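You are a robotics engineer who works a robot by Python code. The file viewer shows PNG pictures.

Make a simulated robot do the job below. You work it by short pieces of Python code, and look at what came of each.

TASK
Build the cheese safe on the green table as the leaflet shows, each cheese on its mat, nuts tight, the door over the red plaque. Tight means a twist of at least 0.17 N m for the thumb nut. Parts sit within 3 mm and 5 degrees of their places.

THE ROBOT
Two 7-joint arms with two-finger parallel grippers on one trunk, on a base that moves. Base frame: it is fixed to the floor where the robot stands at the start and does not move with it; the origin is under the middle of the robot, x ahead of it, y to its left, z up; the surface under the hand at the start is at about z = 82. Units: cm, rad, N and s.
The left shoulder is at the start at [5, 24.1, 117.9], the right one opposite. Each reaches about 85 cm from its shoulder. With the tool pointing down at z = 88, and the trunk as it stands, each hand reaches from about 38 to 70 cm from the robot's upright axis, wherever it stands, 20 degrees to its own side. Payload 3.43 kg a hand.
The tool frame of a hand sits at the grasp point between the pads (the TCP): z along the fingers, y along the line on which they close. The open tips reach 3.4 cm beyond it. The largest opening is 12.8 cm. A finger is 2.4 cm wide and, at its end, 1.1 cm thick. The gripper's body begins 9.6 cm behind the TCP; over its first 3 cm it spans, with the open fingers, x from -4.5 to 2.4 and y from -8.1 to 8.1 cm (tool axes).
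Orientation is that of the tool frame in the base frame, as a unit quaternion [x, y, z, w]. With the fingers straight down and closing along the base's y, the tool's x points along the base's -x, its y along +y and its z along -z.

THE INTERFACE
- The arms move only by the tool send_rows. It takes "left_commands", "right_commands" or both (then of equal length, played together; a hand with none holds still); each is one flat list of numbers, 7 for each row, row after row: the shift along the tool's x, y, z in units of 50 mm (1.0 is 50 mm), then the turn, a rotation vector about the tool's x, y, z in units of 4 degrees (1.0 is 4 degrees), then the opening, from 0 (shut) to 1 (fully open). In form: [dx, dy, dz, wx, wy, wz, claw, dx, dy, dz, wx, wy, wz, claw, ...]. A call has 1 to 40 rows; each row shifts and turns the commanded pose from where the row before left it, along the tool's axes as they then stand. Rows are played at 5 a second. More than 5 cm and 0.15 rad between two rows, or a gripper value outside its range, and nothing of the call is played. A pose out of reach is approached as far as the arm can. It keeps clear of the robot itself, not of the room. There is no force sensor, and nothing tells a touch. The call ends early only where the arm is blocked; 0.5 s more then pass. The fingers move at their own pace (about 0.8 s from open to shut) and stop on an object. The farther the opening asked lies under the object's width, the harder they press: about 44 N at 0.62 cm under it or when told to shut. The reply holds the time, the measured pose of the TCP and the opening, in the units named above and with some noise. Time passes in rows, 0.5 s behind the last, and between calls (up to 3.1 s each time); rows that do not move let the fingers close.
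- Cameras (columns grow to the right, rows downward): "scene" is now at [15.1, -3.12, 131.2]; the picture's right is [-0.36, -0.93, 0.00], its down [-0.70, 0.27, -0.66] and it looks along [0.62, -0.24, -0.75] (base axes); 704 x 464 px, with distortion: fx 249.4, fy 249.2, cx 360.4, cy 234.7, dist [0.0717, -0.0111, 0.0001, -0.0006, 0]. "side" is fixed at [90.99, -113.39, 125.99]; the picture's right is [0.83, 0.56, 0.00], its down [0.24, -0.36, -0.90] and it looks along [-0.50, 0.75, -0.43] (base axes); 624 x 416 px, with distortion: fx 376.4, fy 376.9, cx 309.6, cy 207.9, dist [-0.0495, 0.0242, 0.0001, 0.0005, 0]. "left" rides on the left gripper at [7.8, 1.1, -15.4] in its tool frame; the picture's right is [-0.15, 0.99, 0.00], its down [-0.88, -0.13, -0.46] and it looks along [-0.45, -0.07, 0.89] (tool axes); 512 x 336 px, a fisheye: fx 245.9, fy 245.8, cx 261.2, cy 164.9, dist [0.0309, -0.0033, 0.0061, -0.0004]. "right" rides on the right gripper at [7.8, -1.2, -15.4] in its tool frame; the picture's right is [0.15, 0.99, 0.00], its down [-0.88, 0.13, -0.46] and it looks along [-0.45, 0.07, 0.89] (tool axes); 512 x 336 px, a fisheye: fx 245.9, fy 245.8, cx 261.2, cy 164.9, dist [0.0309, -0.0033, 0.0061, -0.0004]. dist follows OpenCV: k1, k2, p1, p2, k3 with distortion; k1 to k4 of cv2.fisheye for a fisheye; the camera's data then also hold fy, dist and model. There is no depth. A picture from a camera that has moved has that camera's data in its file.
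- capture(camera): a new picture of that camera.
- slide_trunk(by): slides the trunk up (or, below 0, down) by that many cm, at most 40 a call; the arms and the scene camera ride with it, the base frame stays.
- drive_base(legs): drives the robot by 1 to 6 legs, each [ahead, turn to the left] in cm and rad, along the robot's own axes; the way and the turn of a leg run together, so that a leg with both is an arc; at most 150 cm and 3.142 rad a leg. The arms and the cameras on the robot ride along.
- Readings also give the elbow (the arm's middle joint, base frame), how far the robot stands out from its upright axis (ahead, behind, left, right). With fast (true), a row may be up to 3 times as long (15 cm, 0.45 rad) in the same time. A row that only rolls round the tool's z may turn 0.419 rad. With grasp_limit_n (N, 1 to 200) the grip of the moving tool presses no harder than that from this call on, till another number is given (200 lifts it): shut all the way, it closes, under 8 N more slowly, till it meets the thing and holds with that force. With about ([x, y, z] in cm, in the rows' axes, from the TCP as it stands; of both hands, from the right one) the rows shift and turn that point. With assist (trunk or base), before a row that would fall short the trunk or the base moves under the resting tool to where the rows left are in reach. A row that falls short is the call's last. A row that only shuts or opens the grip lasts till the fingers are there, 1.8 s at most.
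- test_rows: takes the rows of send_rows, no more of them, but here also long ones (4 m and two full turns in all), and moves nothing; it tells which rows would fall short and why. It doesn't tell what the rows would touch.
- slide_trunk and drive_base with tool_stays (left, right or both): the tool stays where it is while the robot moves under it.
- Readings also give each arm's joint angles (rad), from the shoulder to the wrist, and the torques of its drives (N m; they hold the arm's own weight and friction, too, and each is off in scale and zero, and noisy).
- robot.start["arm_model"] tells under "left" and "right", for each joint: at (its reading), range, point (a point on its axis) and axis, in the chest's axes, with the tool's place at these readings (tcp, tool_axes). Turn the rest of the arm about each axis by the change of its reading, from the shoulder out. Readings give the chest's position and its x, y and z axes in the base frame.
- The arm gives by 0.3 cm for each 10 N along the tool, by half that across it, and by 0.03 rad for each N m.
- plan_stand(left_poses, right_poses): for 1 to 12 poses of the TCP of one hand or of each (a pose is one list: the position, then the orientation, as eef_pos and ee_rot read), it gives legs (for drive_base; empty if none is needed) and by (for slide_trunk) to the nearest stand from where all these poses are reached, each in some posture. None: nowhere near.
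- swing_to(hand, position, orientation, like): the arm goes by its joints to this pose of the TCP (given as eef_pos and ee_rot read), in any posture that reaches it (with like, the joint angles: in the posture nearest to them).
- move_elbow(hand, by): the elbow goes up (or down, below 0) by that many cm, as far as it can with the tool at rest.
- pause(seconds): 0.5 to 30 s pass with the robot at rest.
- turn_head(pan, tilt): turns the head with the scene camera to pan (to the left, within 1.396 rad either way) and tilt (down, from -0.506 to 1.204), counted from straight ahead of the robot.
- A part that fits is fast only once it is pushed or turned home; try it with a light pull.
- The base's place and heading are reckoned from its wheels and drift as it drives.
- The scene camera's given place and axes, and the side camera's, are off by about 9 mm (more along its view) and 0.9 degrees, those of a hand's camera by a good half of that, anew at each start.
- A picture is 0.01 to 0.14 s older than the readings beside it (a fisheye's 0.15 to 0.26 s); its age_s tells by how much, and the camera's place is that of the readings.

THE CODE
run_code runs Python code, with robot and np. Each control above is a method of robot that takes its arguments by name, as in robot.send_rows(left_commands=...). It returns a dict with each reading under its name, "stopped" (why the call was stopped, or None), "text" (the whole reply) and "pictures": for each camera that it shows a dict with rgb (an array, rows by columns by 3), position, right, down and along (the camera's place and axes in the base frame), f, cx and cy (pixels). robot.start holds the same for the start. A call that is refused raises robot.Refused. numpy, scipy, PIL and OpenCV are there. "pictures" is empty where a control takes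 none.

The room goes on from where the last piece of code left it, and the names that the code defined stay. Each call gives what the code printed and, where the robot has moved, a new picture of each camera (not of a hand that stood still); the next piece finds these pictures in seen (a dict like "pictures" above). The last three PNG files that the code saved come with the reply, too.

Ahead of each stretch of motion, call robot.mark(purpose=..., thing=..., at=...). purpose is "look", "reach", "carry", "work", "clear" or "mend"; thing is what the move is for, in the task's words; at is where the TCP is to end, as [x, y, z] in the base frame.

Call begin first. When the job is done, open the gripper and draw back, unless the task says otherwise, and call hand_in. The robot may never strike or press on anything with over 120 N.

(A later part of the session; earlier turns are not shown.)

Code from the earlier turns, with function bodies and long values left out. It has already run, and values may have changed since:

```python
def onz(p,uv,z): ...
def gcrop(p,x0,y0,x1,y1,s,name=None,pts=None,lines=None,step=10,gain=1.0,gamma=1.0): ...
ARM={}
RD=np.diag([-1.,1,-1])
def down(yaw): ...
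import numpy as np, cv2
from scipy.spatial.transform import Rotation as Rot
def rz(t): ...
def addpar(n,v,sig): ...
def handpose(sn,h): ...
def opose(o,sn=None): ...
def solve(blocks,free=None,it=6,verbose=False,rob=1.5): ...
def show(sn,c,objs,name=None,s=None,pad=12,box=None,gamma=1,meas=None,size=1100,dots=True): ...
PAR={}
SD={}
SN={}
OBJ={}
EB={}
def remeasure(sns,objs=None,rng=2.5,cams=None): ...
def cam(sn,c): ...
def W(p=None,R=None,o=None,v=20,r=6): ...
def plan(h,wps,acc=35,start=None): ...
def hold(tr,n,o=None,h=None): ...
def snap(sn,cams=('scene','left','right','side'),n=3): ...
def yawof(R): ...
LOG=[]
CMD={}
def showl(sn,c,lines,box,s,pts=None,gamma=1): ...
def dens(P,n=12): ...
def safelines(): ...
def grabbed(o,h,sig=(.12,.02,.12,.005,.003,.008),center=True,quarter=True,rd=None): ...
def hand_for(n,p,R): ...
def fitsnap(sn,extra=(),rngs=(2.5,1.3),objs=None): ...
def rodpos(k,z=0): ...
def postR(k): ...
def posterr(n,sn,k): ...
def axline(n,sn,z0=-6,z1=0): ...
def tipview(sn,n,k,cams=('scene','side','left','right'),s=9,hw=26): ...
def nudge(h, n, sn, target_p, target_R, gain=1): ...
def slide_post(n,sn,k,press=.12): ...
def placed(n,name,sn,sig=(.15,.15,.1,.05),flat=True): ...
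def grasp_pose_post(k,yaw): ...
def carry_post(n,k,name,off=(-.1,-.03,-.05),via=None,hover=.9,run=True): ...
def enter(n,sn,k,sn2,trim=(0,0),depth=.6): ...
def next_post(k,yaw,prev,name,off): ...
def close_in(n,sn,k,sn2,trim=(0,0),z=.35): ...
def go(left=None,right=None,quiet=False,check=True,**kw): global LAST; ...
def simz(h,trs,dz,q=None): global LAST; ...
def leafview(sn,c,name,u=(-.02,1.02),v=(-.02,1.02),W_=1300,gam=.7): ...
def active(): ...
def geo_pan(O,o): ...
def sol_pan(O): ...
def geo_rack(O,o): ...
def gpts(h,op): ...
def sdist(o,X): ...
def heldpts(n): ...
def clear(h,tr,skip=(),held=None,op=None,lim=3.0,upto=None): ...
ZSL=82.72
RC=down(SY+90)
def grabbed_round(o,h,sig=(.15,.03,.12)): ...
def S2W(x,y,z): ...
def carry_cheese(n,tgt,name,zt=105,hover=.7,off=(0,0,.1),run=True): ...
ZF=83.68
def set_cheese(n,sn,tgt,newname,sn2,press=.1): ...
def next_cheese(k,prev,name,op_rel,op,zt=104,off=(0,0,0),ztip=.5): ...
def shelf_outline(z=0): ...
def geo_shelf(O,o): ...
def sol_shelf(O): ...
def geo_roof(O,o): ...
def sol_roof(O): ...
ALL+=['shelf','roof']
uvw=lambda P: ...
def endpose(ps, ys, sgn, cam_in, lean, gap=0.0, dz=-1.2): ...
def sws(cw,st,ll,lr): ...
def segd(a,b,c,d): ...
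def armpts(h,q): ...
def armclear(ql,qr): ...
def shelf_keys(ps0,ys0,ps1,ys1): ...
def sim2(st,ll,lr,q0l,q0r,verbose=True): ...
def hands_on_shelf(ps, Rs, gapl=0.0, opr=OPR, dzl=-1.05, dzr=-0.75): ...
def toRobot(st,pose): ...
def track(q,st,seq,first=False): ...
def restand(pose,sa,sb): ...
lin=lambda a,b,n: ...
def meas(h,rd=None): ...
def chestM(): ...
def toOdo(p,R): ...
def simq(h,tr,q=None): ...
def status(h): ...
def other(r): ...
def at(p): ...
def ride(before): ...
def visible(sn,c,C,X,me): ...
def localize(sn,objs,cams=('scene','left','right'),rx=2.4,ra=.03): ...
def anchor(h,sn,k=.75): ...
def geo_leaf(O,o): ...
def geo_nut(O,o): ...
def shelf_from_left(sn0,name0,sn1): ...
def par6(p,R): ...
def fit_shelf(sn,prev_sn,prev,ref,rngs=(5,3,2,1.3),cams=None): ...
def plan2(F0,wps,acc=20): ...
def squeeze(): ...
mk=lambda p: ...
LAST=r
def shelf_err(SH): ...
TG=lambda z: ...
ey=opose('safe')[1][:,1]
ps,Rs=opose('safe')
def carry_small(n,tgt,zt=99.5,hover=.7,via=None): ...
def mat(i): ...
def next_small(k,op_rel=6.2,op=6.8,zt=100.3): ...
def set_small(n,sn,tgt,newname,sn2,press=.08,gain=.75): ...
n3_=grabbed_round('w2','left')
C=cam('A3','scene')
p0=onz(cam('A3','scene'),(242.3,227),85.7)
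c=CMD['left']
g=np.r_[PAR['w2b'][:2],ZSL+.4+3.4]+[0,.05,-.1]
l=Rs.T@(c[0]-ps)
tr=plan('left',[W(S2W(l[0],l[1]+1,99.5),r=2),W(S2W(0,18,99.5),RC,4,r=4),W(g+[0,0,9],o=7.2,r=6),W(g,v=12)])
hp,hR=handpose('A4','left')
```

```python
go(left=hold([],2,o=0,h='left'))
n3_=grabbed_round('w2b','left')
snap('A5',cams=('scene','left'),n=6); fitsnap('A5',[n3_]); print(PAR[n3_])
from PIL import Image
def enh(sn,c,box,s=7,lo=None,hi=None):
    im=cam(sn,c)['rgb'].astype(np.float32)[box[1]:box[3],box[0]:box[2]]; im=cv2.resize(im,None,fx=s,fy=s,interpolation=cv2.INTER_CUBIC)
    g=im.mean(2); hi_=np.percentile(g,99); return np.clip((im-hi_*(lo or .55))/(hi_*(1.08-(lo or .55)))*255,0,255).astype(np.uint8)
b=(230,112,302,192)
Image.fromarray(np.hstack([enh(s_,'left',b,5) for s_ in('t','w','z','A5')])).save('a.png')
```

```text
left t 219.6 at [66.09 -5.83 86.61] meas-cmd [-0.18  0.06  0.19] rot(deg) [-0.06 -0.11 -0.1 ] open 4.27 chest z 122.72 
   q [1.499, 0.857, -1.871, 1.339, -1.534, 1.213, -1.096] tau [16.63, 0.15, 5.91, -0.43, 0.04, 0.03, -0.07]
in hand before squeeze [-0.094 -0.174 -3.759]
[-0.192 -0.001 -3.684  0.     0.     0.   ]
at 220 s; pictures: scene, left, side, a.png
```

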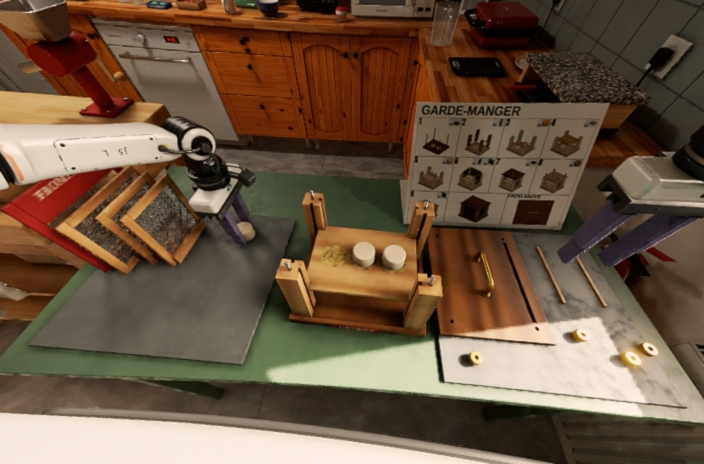

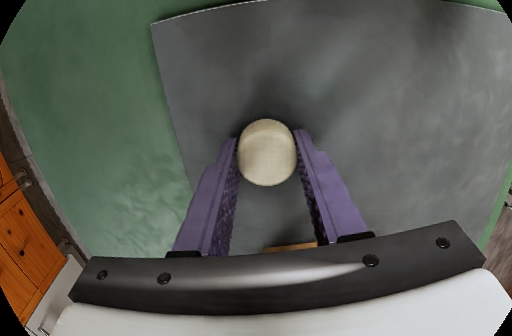

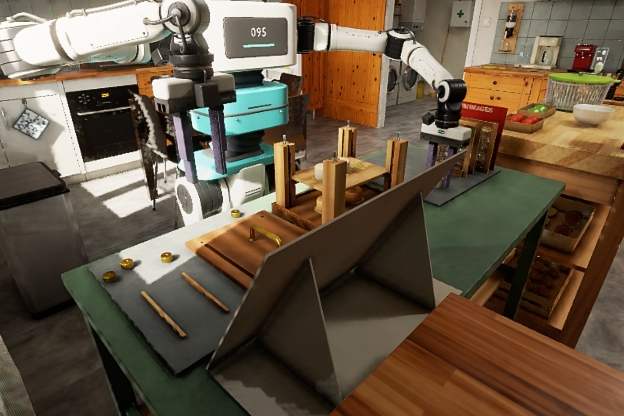

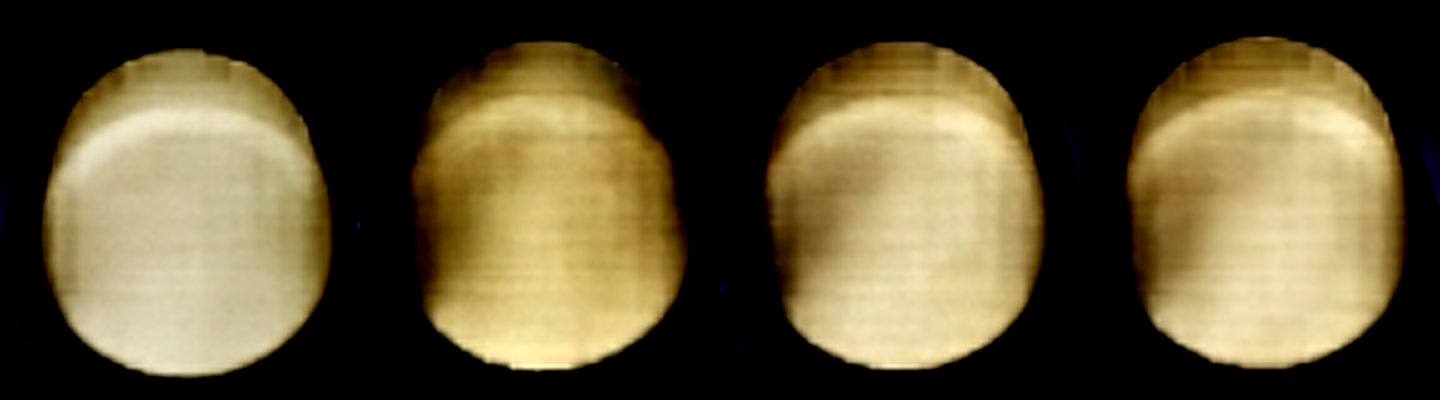

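```python
tgt=mat(1)+ey*.04; hp,hR=hand_for(n3_,tgt+[0,0,.6],RC@RD); c=CMD['left']; l=Rs.T@(hp-ps)
robot.mark(purpose='carry',thing='small cheese',at=at(hp-[0,0,.6]))
go(left=plan('left',[W(c[0]+[0,0,3],v=6)],acc=20))
snap('A6',cams=('scene','left'),n=2); fitsnap('A6',[n3_]); print(PAR[n3_])
assert LAST['left_opening']>4.1 and PAR[n3_][2]>-3.85
tr=plan('left',[W(c[0]+[0,0,10],r=5,v=15),W(S2W(0,18,99.5),hR,r=6,v=15),W(S2W(l[0],l[1],99.5),r=2.2,v=15),W(hp,v=10)],acc=25); res=clear('left',tr,held=n3_,op=4.3)
go(left=hold(tr,1))
snap('A7',cams=('scene','left'),n=2); fitsnap('A7',[n3_]); e=opose(n3_,'A7')[0]-tgt; print(e,PAR[n3_],PAR['h_left@A7'][:3])
assert LAST['left_opening']>4.1 and np.abs(e[:2]).max()<.5 and .3<e[2]<1.3
e=set_small(n3_,'A7',tgt,'mL','A8')
show('A8','left',['mL','mM','mR','shelfP'],name='a.png',size=800)
```

```text
left t 220.9 at [66.27 -5.81 89.62] meas-cmd [-0.    0.08  0.2 ] rot(deg) [-0.08 -0.1  -0.02] open 4.27 chest z 122.72 
   q [1.552, 0.88, -1.852, 1.374, -1.524, 1.276, -1.087] tau [16.52, -0.14, 6.33, -0.63, 0.1, 0.08, -0.02]
[-0.191 -0.004 -3.683  0.     0.     0.   ]
 clearances [(('held', 'shelfP'), (1.0, 14)), (('fing', 'shelfP'), (1.2, 14)), (('held', 'mM'), (2.0, 13)), (('fing', 'qBL'), (2.6, 9)), (('fing', 'qFL'), (2.7, 10))]
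left t 224.2 at [ 50.86 -28.61  96.97] meas-cmd [-0.    0.02  0.02] rot(deg) [ 0.02 -0.03  0.02] open 4.27 chest z 122.67 
   q [1.693, 0.51, -1.784, 1.836, -1.508, 1.396, -0.265] tau [15.81, -0.44, 6.47, -0.47, -0.03, -0.1, 0.02]
[-0.063 -0.08   1.055] [-0.197 -0.006 -3.693  0.     0.     0.   ] [-0.047 -0.101  0.392]
e [-0.063 -0.08   0.557]
left t 225.1 at [ 50.84 -28.61  96.83] meas-cmd [-0.07 -0.05  0.52] rot(deg) [-0.21 -0.06 -0.04] open 4.27 chest z 122.68 
   q [1.688, 0.511, -1.784, 1.838, -1.513, 1.391, -0.267] tau [13.42, -0.69, 4.27, -0.39, 0.0, 0.16, -0.1]
set at [-0.045 -0.092  0.462] [-0.054 -0.112 -0.011]
at 225 s; pictures: scene, left, side, a.png
```

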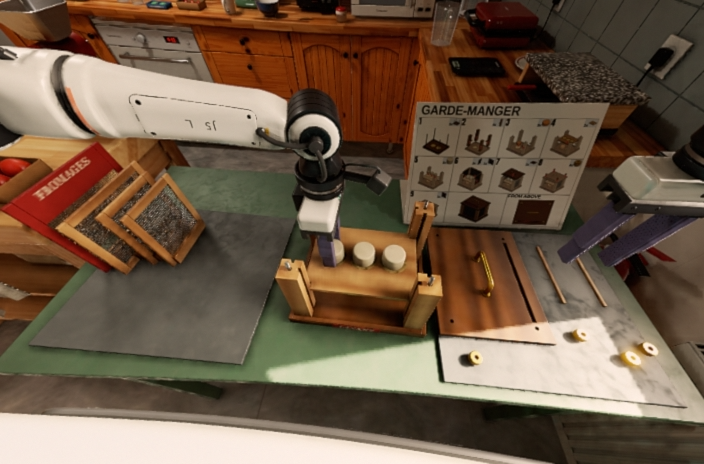

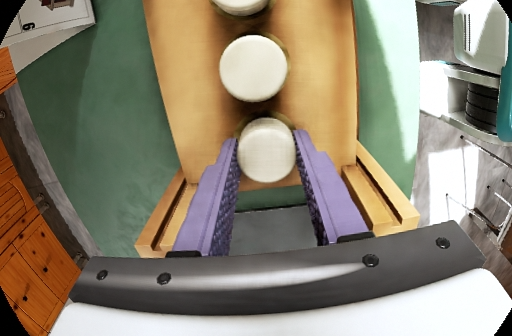

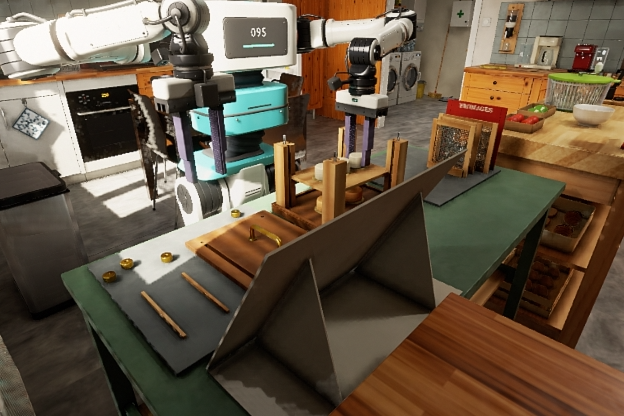

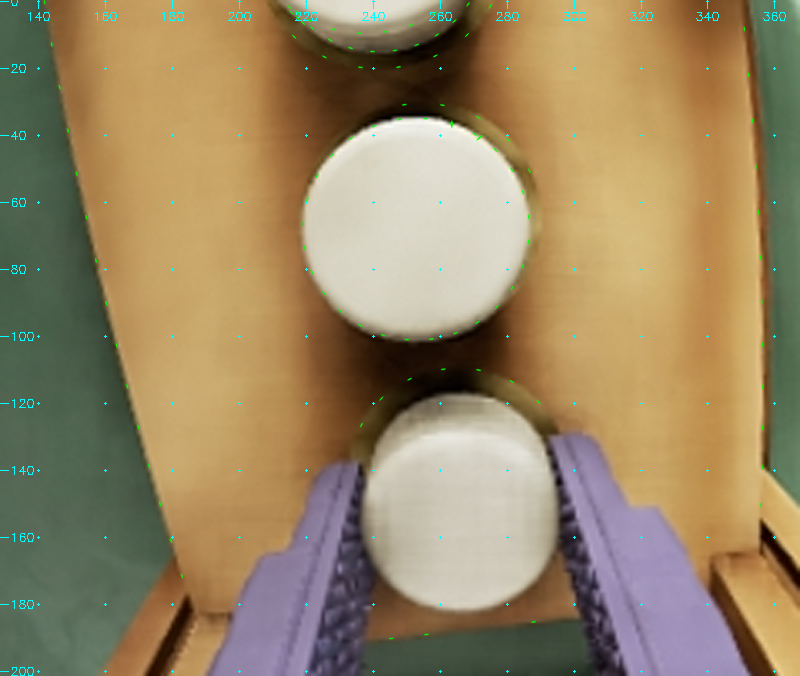

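```python
def refit_held(n,sn,sig=(.4,.05,.5,1e-7,.02,.2),rngs=(3,2,1.3),ref=None):
    m=n+'_'+sn; addpar(m,PAR[n].copy(),sig); OBJ[m]=dict(OBJ[n],par=[m]+OBJ[n]['par'][1:]); SN[sn]['objs']=[m if o==n else o for o in SN[sn]['objs']]
    for k in list(EB):
        if k[0]==sn and k[2]==n: EB.pop(k)
    for rg in rngs:
        remeasure([sn],[m],rng=rg); remeasure([sn],[o for o in SN[sn]['objs'] if o!=m],rng=min(rg,2)); solve([b for b in EB.values() if b['sn']==sn],free=lambda k:k.endswith('@'+sn) or k==m,it=5)
    print(m,PAR[m][:3],np.degrees(PAR[m][3:]),'hand corr',PAR['h_%s@%s'%(OBJ[n]['held'],sn)][:3]); return m
for s_ in('A6','A7','A8'):
    m=refit_held(n3_,s_); print(s_,Rs.T@(opose(m,s_)[0]-mat(1)))
show('A8','left',[m],name='a.png',size=600); show('A7','left',[n3_+'_A7'],name='b.png',size=600); show('A8','scene',[m,'mM'],name='c.png',size=700)
```

```text
w2bh_A6 [-0.165  0.001 -3.676] [ 0.     0.792 -1.037] hand corr [-0.068 -0.054 -0.063]
A6 [ 9.964 25.666 -6.743]
w2bh_A7 [-0.113  0.003 -4.277] [ 0.     0.032 -0.47 ] hand corr [-0.05  -0.103  0.407]
A7 [-0.052  0.029  0.486]
w2bh_A8 [-0.122  0.001 -4.24 ] [ 0.     0.363 -0.498] hand corr [-0.057 -0.116 -0.018]
A8 [-0.027  0.01  -0.092]
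at 225 s; pictures: a.png, b.png, c.png
```

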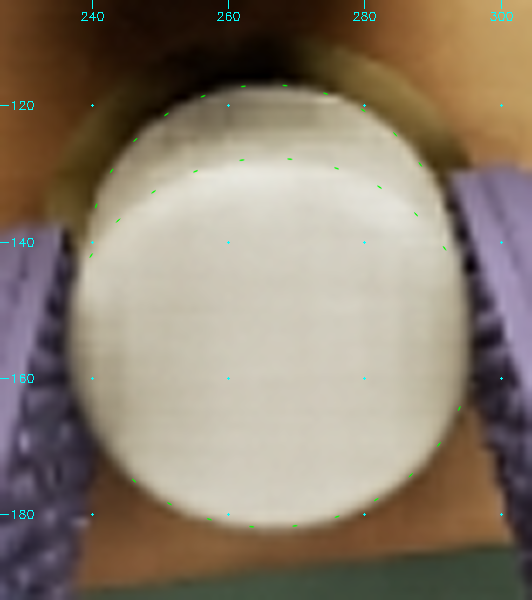

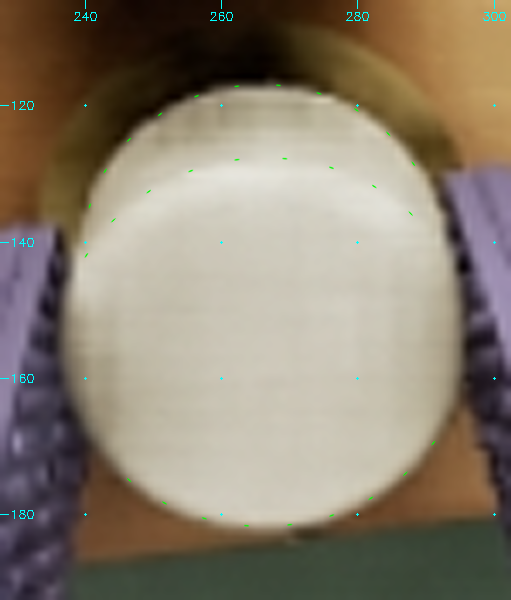

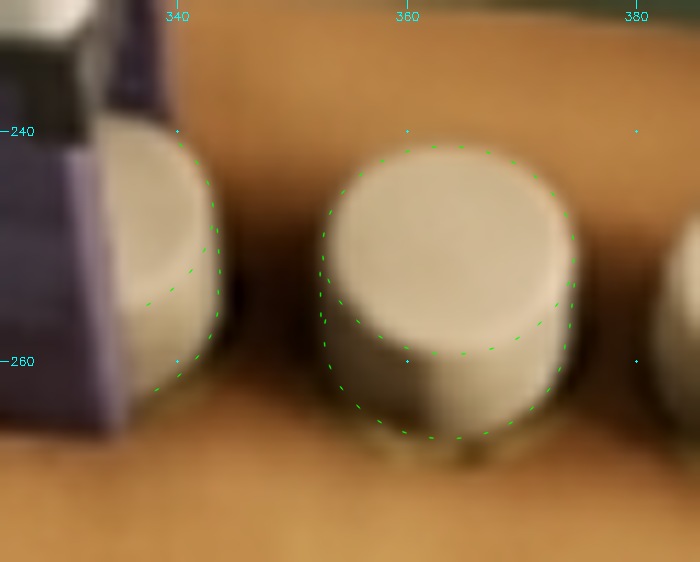

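```python
addpar('mL',opose(m,'A8')[0],[.1,.1,.1])
print([ (k,list(SN[k]['pic'])) for k in SN if k in 'defghijk'])
for k in('s1','s2','bk','dr'): print(k,PAR[k][:3],np.degrees(PAR[k][3:]),SD[k][:3],PAR[OBJ[k]['par'][1]],OBJ[k]['solid'](OBJ[k]))
for k in('racks1','rackbk'): print(k,OBJ[k]['solid'](OBJ[k]),opose(k)[0])
show('A8','scene',['s1','s2','bk','dr'],name='a.png',size=1000,gamma=.7); show('A8','side',['s1','s2','bk','dr'],name='b.png',size=900,gamma=.7)
```

```text
[('d', ['scene', 'left', 'right', 'side']), ('e', ['scene', 'left']), ('f', ['scene', 'left']), ('g', ['scene', 'left', 'right', 'side']), ('h', ['scene', 'left', 'right', 'side']), ('i', ['scene', 'left', 'right', 'side']), ('j', ['scene', 'left', 'right', 'side']), ('k', ['scene', 'left', 'right', 'side'])]
s1 [65.022  7.582 82.724] [-12.781   0.105  -0.191] [0.024 0.03  0.034] [ 7.022  0.299 16.279  1.8    1.8    1.8  ] [('box', (np.float64(-7.021539819723956), np.float64(-0.2992396248990209), 0), (np.float64(7.021539819723956), np.float64(0.2992396248990209), np.float64(16.278569635922587)))]
s2 [65.966 11.923 82.679] [-12.742   0.07   -0.051] [0.025 0.034 0.036] [ 7.022  0.299 16.279  1.8    1.8    1.8  ] [('box', (np.float64(-7.021539819723956), np.float64(-0.2992396248990209), 0), (np.float64(7.021539819723956), np.float64(0.2992396248990209), np.float64(16.278569635922587)))]
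bk [66.942 16.186 82.616] [-12.486   0.02   -0.155] [0.027 0.035 0.035] [10.061  0.279 16.365  1.8    1.8    1.8  ] [('box', (np.float64(-10.060552987737168), np.float64(-0.2792270447490496), 0), (np.float64(10.060552987737168), np.float64(0.2792270447490496), np.float64(16.365361919584288)))]
dr [68.041 20.769 82.841] [-13.017  -0.334  -0.18 ] [0.031 0.04  0.055] [10.019  0.233 20.257  1.8    1.8    1.8  ] [('box', (np.float64(-10.018659368026352), np.float64(-0.23265974611963222), 0), (np.float64(10.018659368026352), np.float64(0.23265974611963222), np.float64(20.256718632861475)))]
racks1 [('box', (-6.3, -1.4, 0), (6.3, 1.4, 1.7))] [65.047  7.609 82.7  ]
rackbk [('box', (-6.3, -1.4, 0), (6.3, 1.4, 1.7))] [66.958 16.257 82.7  ]
Traceback (most recent call last):
  File "code95", line 5, in <module>
    show('A8','scene',['s1','s2','bk','dr'],name='a.png',size=1000,gamma=.7); show('A8','side',['s1','s2','bk','dr'],name='b.png',size=900,gamma=.7)
                                                                              ~~~~^^^^^^^^^^^^^^^^^^^^^^^^^^^^^^^^^^^^^^^^^^^^^^^^^^^^^^^^^^^^^^^^^^
  File "code21", line 4, in cam
    q=_cam0(sn,c); d=PAR['m_'+c]; q['f']=q['f']*(1+d[6]); q['fy']=q['fy']*(1+d[6]); return q
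KeyError: 'side'
at 225 s; pictures: a.png
```

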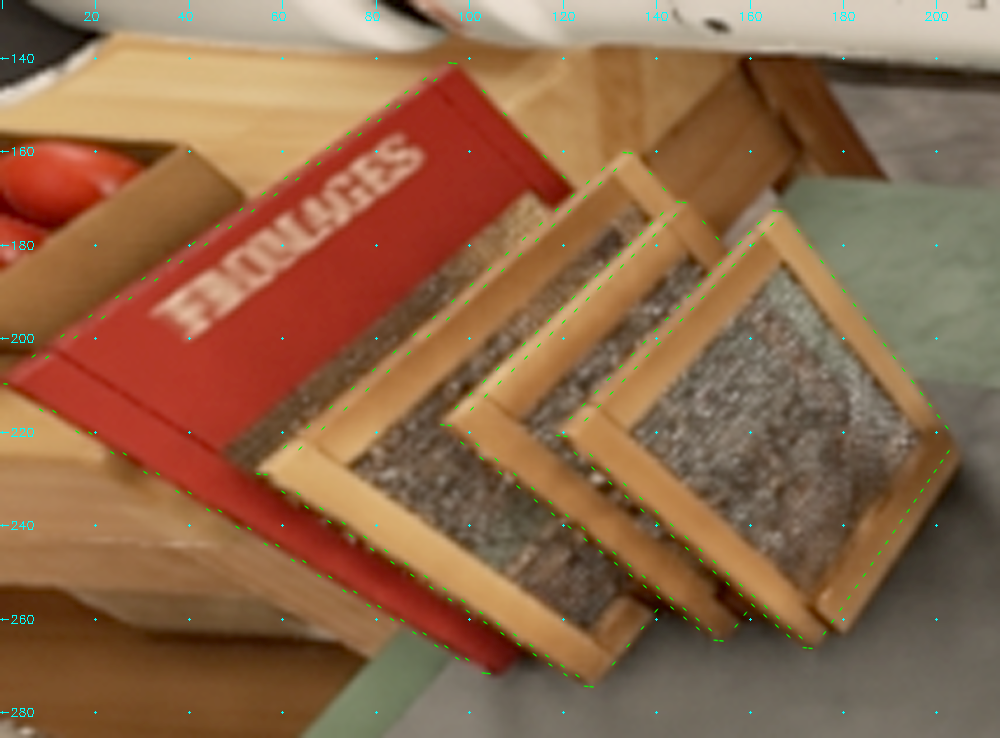

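```python
snap('A9',cams=('scene',),n=8)
C=cam('A9','scene'); im=C['rgb'][100:230,400:610]; Image.fromarray(cv2.resize(np.clip(im,0,255).astype(np.uint8),None,fx=7,fy=7,interpolation=cv2.INTER_LANCZOS4)).save('a.png')
def panel_grip(k,depth=3.8,flip=True):
    p,R=opose(k); H=PAR[OBJ[k]['par'][1]][2]; yaw=np.degrees(PAR[k][3])
    return p+R@[0,0,H-depth+3.4],down(yaw+(180 if flip else 0))
g,gR=panel_grip('s1'); print(g)
c=CMD['left']; l=Rs.T@(c[0]-ps)
tr=plan('left',[W(S2W(l[0],l[1]+1,101),r=3),W(S2W(0,19,104.5),r=5),W(g+[0,0,7.5],gR,3.2,r=3.5),W(g,v=10)]); q=simq('left',tr); res=clear('left',tr)
CMD['left']=(g,gR,0)
for y in(11.3,-11.3):
    tr2=plan('left',[W(g+[0,0,12],r=8),W(S2W(0,22,119.3),r=5),W(S2W(0,y,119.3),r=1),W(S2W(0,y,99.6),v=10)]); simq('left',tr2,q)
CMD['left']=c
print(chestM()[0],ARM['left']['rng'])
```

```text
[64.969  7.553 98.602]
 sim left rows 21 maxerr 0.00 margins [1.08 0.92 0.75 0.59 1.35 0.35 2.52] end [ 1.73  1.17 -1.82  1.38 -1.49  1.49  0.19]
 clearances [(('fing', 'mL'), (-1.2, 0)), (('fing', 'shelfP'), (0.8, 0)), (('fing', 's2'), (1.0, 20)), (('fing', 's1'), (1.3, 20))]
 sim left rows 24 maxerr 0.00 margins [0.85 1.01 0.72 0.61 1.37 0.15 1.8 ] end [ 1.81  0.65 -1.84  1.9  -1.43  1.39  1.2 ]
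 sim left rows 30 maxerr 0.00 margins [0.85 0.33 0.71 0.78 1.37 0.15 1.63] end [ 1.82 -0.06 -1.85  1.4  -1.27  1.33  1.38]
[  7.378 -28.9   122.68 ] [[-1.152  2.967]
 [-0.401  2.566]
 [-2.566  2.566]
 [ 0.035  2.513]
 [-2.862  2.862]
 [-2.007  2.007]
 [-3.002  3.002]]
at 225 s; pictures: a.png
```

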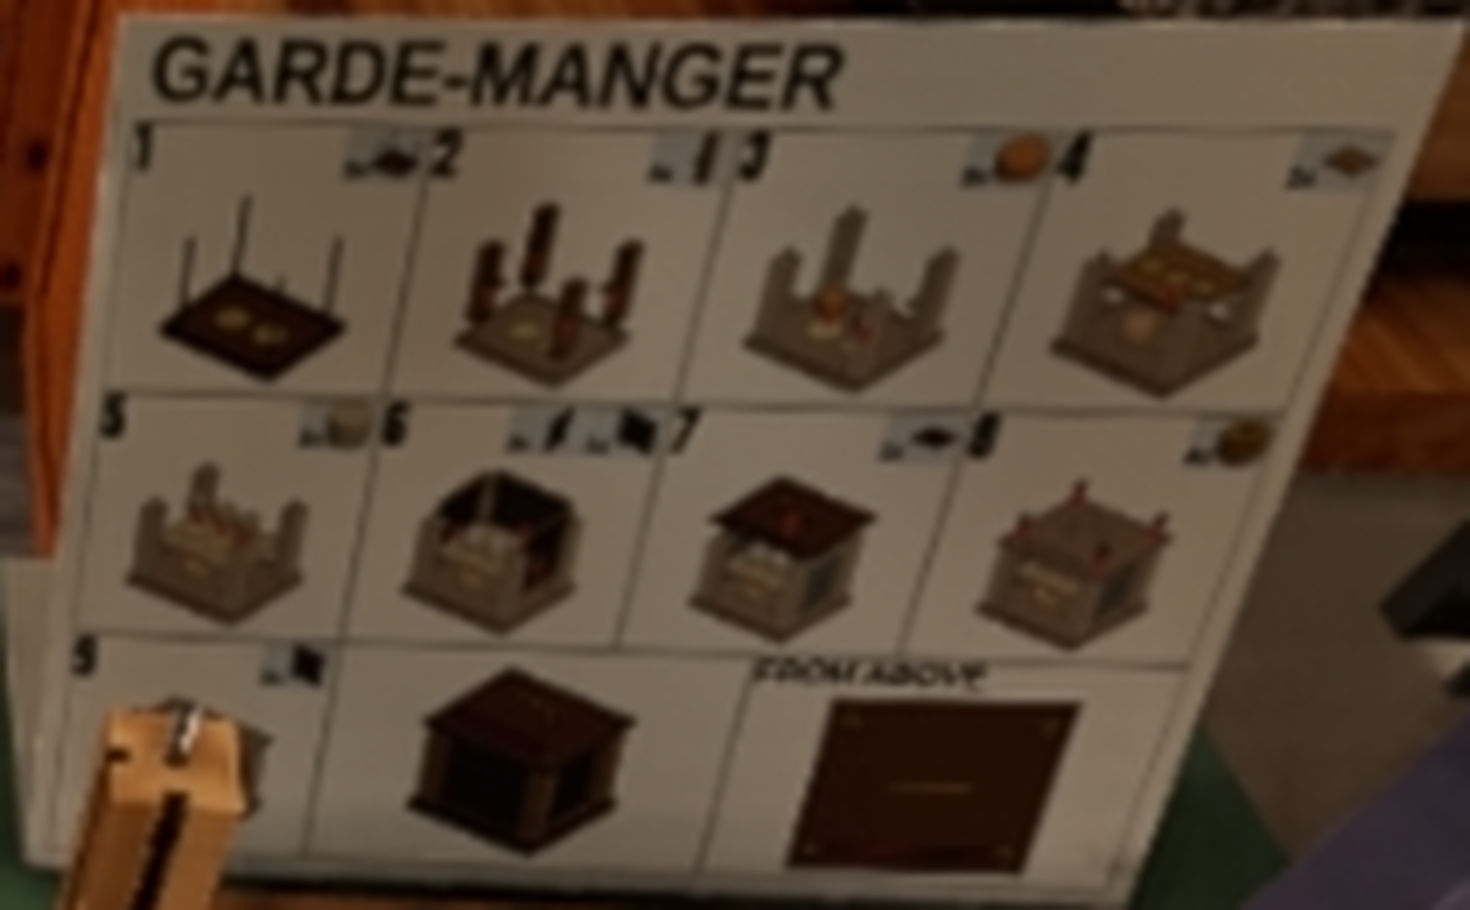

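```python
c=CMD['left']; l=Rs.T@(c[0]-ps); dz=meas('left')[0][2]-c[0][2]-.05; rel=(c[0]+[0,0,dz],c[1],6.2); CMD['left']=rel
tr=plan('left',[W(S2W(l[0],l[1]+.5,101),r=2.5),W(S2W(0,19,104.5),r=5),W(g+[0,0,7.5],gR,2.8,r=3.0),W(g,v=8)]); q=simq('left',tr); res=clear('left',tr); CMD['left']=c
assert all(v[0]>.6 for v in res.values())
robot.mark(purpose='clear',thing='small cheese',at=at(S2W(l[0],l[1],101)))
go(left=[rel],quiet=True)
robot.mark(purpose='reach',thing='side panel',at=at(g))
k0=next(i for i,t in enumerate(tr) if np.linalg.norm(t[0][:2]-g[:2])<.4 and t[0][2]<104.3); print(k0,len(tr),tr[k0][0])
hov=g+[0,0,5.0]
CMD['left']=rel; tr=plan('left',[W(S2W(l[0],l[1]+.5,101),r=2.5),W(S2W(0,19,104.5),r=5),W(hov+[0,0,2],gR,2.8,r=1.8),W(hov,v=8)]); clear('left',tr)
go(left=hold(tr,1),grasp_limit_n=200)
snap('B1',cams=('scene','left','side'),n=3); fitsnap('B1',['s1','s2','bk','dr','mL']); 
for k in('s1','s2','bk','dr'): print(k,PAR[k][:3],np.degrees(PAR[k][3:]))
print(PAR['h_left@B1'][:3],Rs.T@(PAR['mL']-mat(1)))
show('B1','left',['s1','s2','bk','dr'],name='a.png'); show('B1','scene',['mL','mM','mR','shelfP'],name='b.png',size=800)
```

```text
sim left rows 21 maxerr 0.00 margins [1.08 0.92 0.75 0.59 1.36 0.35 2.53] end [ 1.73  1.17 -1.82  1.38 -1.49  1.49  0.19]
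 clearances [(('fing', 'mL'), (0.9, 1)), (('fing', 's1'), (1.1, 20)), (('fing', 's2'), (1.2, 20)), (('fing', 'shelfP'), (1.3, 0)), (('fing', 'qBL'), (2.1, 2)), (('fing', 'qFL'), (2.2, 2))]
16 21 [ 64.93    7.472 104.165]
 clearances [(('fing', 'mL'), (0.9, 1)), (('fing', 'shelfP'), (1.3, 0)), (('fing', 's1'), (1.6, 18)), (('fing', 'qFL'), (2.1, 2)), (('fing', 'qBL'), (2.1, 2)), (('fing', 's2'), (2.1, 18))]
left t 230.5 at [ 64.74   7.49 103.83] meas-cmd [-0.23 -0.06  0.23] rot(deg) [ 0.    0.19 -0.07] open 2.76 chest z 122.97 
   q [1.829, 1.162, -1.792, 1.374, -1.473, 1.609, 0.192] tau [14.24, -2.97, 6.27, -0.28, 0.04, 0.0, -0.03]
s1 [65.019  7.596 82.708] [-12.766   0.108  -0.126]
s2 [65.993 11.948 82.683] [-12.732   0.191  -0.159]
bk [66.948 16.179 82.613] [-12.574   0.033  -0.129]
dr [68.035 20.746 82.832] [-12.947  -0.432  -0.108]
[ 0.151  0.105 -0.167] [-0.068  0.033 -0.007]
at 231 s; pictures: scene, left, side, a.png, b.png
```

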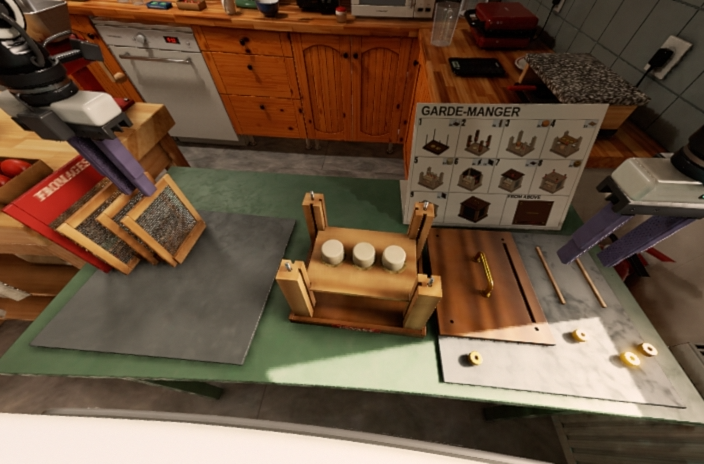

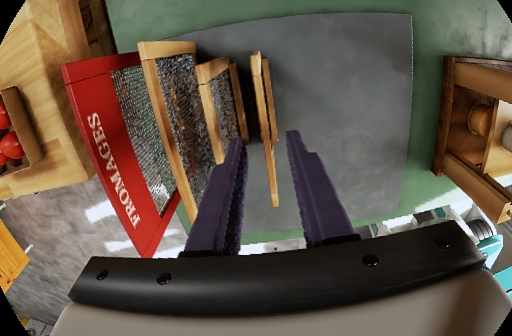

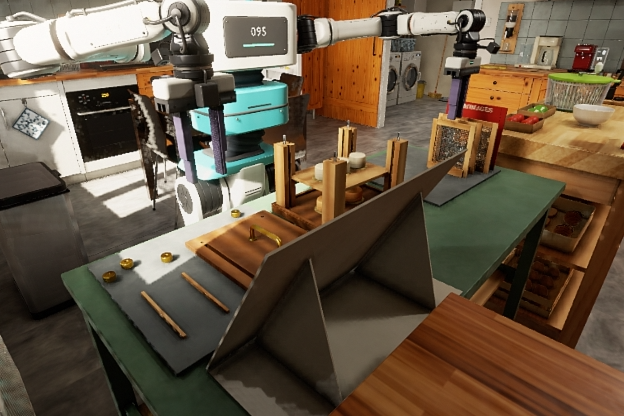

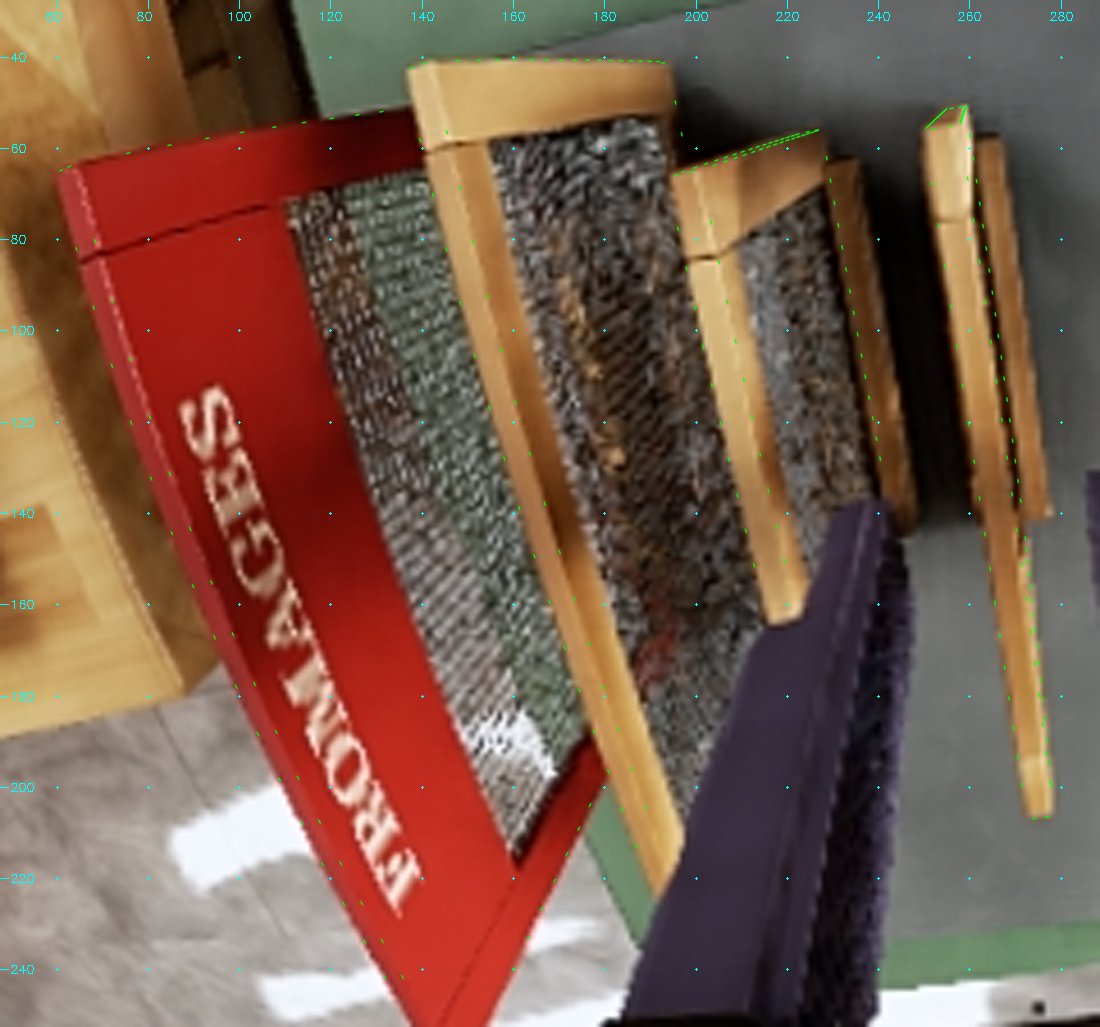

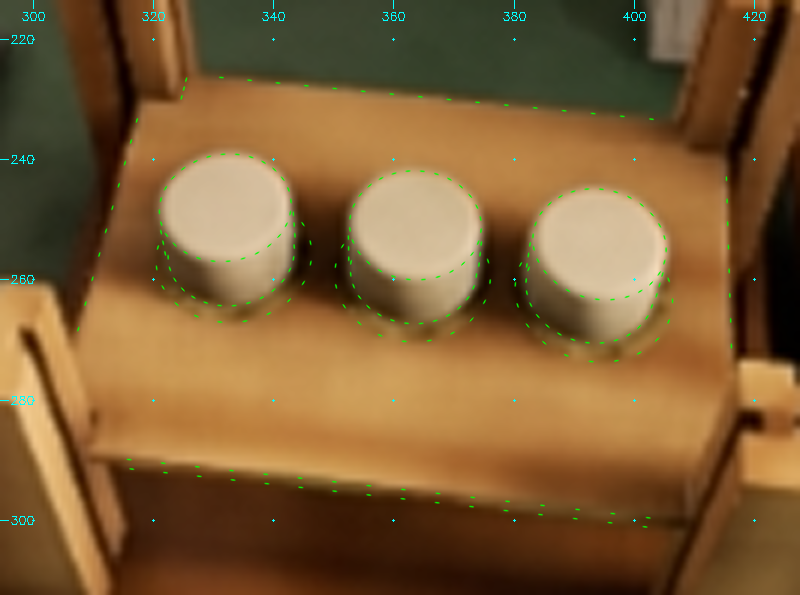

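```python
def take_panel(k,sn,sn2,depth=3.8):
    g,gR=panel_grip(k,depth); hp,hR=handpose(sn,'left'); off=hp-CMD['left'][0]; print('off',off)
    go(left=hold(hold(plan('left',[W(g-off*.8,gR,v=8)]),1),2,o=0))
    n=grabbed(k,'left',sig=(.15,.03,.15,.006,.006,.01)); snap(sn2,cams=('scene','left','side'),n=3); fitsnap(sn2,[n]); print(n,PAR[n][:3],np.degrees(PAR[n][3:]),PAR['h_left@'+sn2][:3]); return n
P1=take_panel('s1','B1','B2')
show('B2','left',[P1],name='a.png',size=800); show('B2','scene',[P1],name='b.png',size=800)
```

```text
off [-0.07   0.082  0.035]
left t 232.8 at [64.86  7.46 98.67] meas-cmd [-0.18 -0.04  0.11] rot(deg) [ 0.03  0.22 -0.05] open 0.46 chest z 122.77 
   q [1.77, 1.161, -1.869, 1.379, -1.47, 1.477, 0.192] tau [13.43, -2.26, 6.44, -0.82, 0.07, 0.05, -0.09]
in hand before squeeze [ -0.187  -0.173 -15.959] -179.95231206232592 [-0.003  0.006]
s1h [ -0.033   0.053 -15.931] [-180.164    0.124    0.105] [ 0.145  0.126 -0.06 ]
at 233 s; pictures: scene, left, side, a.png, b.png
```

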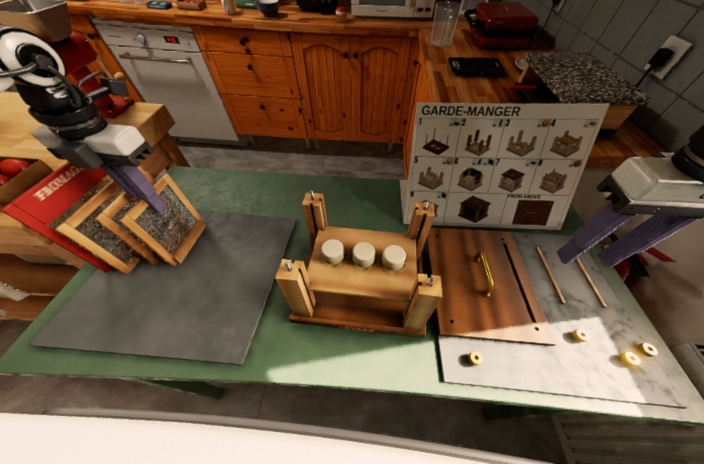

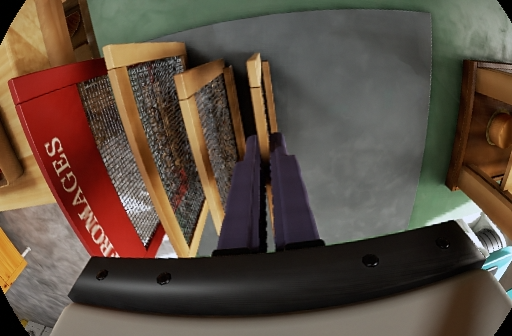

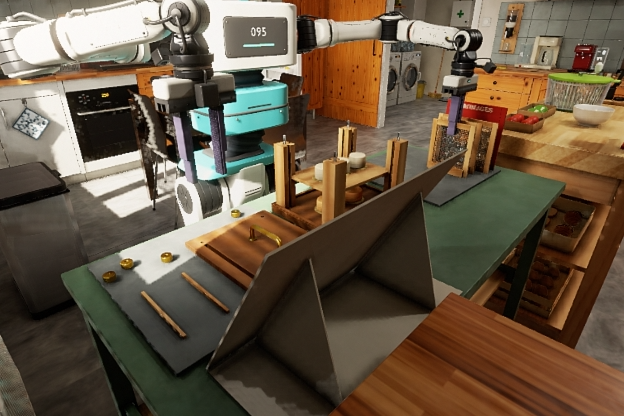

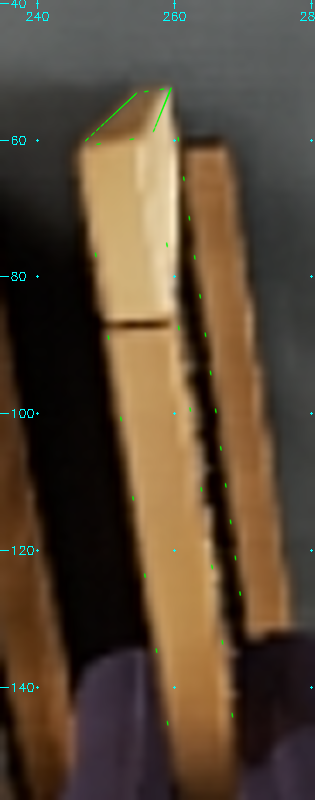

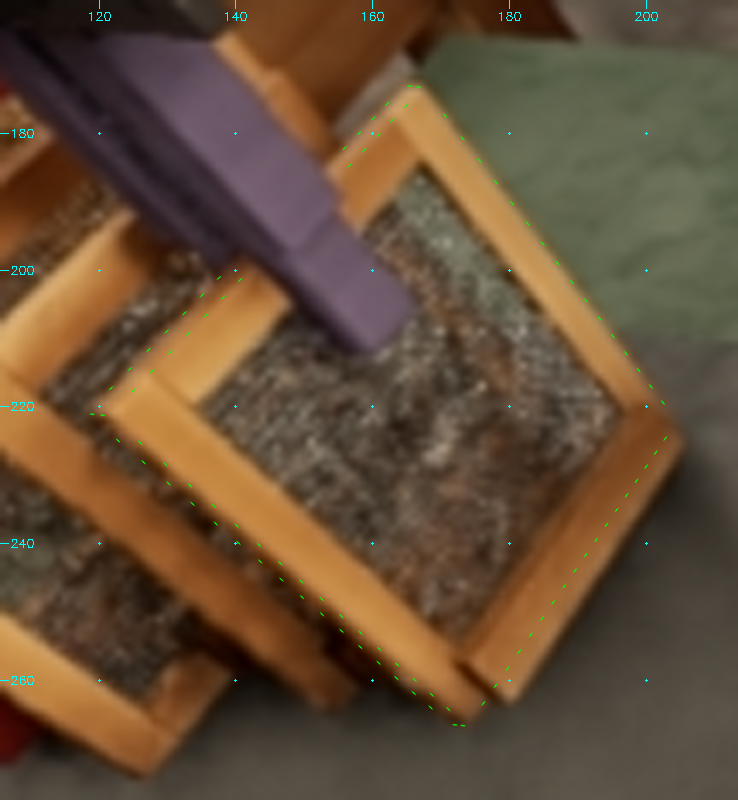

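```python
POSTS=['qFL','qBL','qFR','qBR']
recent=['s','t','u','v','x','y','A1','A2','A3','A7','A8','B1']
for s_ in recent: SN[s_]['objs']=list(dict.fromkeys(SN[s_]['objs']+POSTS))
remeasure(recent,POSTS,rng=1.5)
old={k:PAR[k].copy() for k in POSTS}
solve([b for b in EB.values() if b['sn'] in recent],free=lambda n:n in POSTS or any(n.endswith('@'+s_) and not n.startswith('shelf') for s_ in recent),it=5,verbose=True)
for k in POSTS:
    p,R=opose(k); print(k,Rs.T@(p-ps),np.degrees(np.arctan2(*(Rs.T@R)[[1,0],0])).round(2),PAR[k]-old[k],SD[k])
def groove(a,b):
    # centre line of the grooves of posts a and b: middle point, direction
    pa,Ra=opose(a); pb,Rb=opose(b); d=(pb-pa)*[1,1,0]; d/=np.linalg.norm(d); out=[]
    for p,R,s in((pa,Ra,1),(pb,Rb,-1)):
        A=np.c_[R[:,:2],-R[:,:2]]; out.append(p+A[:,np.argmax(s*d@A)]*1.5)
    m=(out[0]+out[1])/2; d=out[1]-out[0]; m[2]=ZF; return m,np.arctan2(d[1],d[0])
for a,b in(('qFR','qBR'),('qFL','qBL'),('qBR','qBL'),('qFR','qFL')):
    m_,y_=groove(a,b); print(a,b,Rs.T@(m_-ps),np.degrees(y_-PAR['safe'][3]))
```

```text
solve: N 172 rms 1.116 its 4
qFL [-8.274 11.322  0.076] -90.43 [-0.012  0.016  0.019  0.013] [0.004 0.003 0.007 0.001]
qBL [ 8.341 11.313  0.073] -179.88 [ 0.012 -0.009 -0.016 -0.004] [0.005 0.004 0.008 0.001]
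qFR [ -8.353 -11.352   0.101] 0.09 [-0.022 -0.011 -0.002 -0.005] [0.004 0.003 0.008 0.001]
qBR [  8.334 -11.361   0.074] 89.95 [-0.012  0.021  0.     0.002] [0.005 0.004 0.008 0.001]
qFR qBR [ -0.01  -11.355   0.069] -0.04216532821144902
qFL qBL [ 0.033 11.311  0.069] -0.002697396920603353
qBR qBL [ 8.34  -0.024  0.069] 89.97375772385074
qFR qFL [-8.321 -0.015  0.069] 89.79587449874309
at 233 s; pictures: none, as the robot has not moved
```

```python
ZP=100.15
def carry_panel(n,tp,tR,name,via,zb=103.4,hover=.9,run=True,lift=5):
    hp,hR=hand_for(n,np.r_[tp[:2],ZP+hover],tR); zt=hp[2]+zb-ZP-hover; c=CMD['left']
    wps=[W(c[0]+[0,0,lift],r=lift*.5,v=14)]+[W(np.r_[p[:2],zt if p[2]==0 else p[2]],hR if turn else None,r=r_,v=20) for p,turn,r_ in via]+[W(np.r_[hp[:2],zt],hR,r=1.2,v=18),W(hp,v=7)]
    tr=plan('left',wps,acc=30); simq('left',tr); res=clear('left',tr,held=n,op=.6,skip=('racks1','racks2','rackbk'))
    if run:
        assert all(v[0]>.7 for k,v in res.items())
        robot.mark(purpose='carry',thing=name,at=at(hp-[0,0,ZP+hover-ZF])); go(left=hold(tr,2))
    return tr
tp,ty=groove('qFR','qBR'); tR=rz(ty)
tr=carry_panel(P1,tp,tR,'side panel',[(S2W(2,20,0),True,6)])
def panel_err(n,sn,tp,tR):
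    p,R=opose(n,sn); e=tR.T@(p-tp); a=np.degrees(Rot.from_matrix(tR.T@R).as_rotvec()); print('bottom centre err (along, across)',e[:2].round(3),'z',p[2].round(2),'rot',a.round(2)); return e,a
snap('B3',n=3); m=refit_held(P1,'B3',sig=(.1,.04,.1,.005,.006,.008)); panel_err(m,'B3',tp,tR)
show('B3','left',[m,'qFR','qBR'],name='a.png',size=1000); show('B3','scene',[m,'qFR','qBR'],name='b.png',size=1000); show('B3','right',[m,'qFR','qBR'],name='c.png',size=1000)
```

```text
sim left rows 22 maxerr 0.00 margins [0.85 0.32 0.71 0.85 1.39 0.19 1.74] end [ 2.09 -0.07 -1.67  1.21 -1.04  1.63  1.27]
 clearances [(('held', 'qFR'), (0.9, 21)), (('held', 'qBR'), (0.9, 21)), (('held', 'rods'), (1.0, 21)), (('fing', 's2'), (2.3, 0))]
left t 237.7 at [ 47.01 -46.01 117.09] meas-cmd [ 0.03 -0.17  0.11] rot(deg) [0.05 0.01 0.2 ] open 0.46 chest z 122.77 
   q [2.059, -0.079, -1.632, 1.196, -1.08, 1.66, 1.279] tau [16.12, 2.48, 4.9, -2.26, 0.01, -0.13, 0.04]
s1h_B3 [ -0.122   0.032 -16.027] [-179.979   -0.03     0.363] hand corr [ 0.073 -0.059  0.009]
bottom centre err (along, across) [ 0.297 -0.116] z 101.08 rot [ 0.29 -0.38  0.39]
at 238 s; pictures: scene, left, side, a.png, b.png, c.png
```

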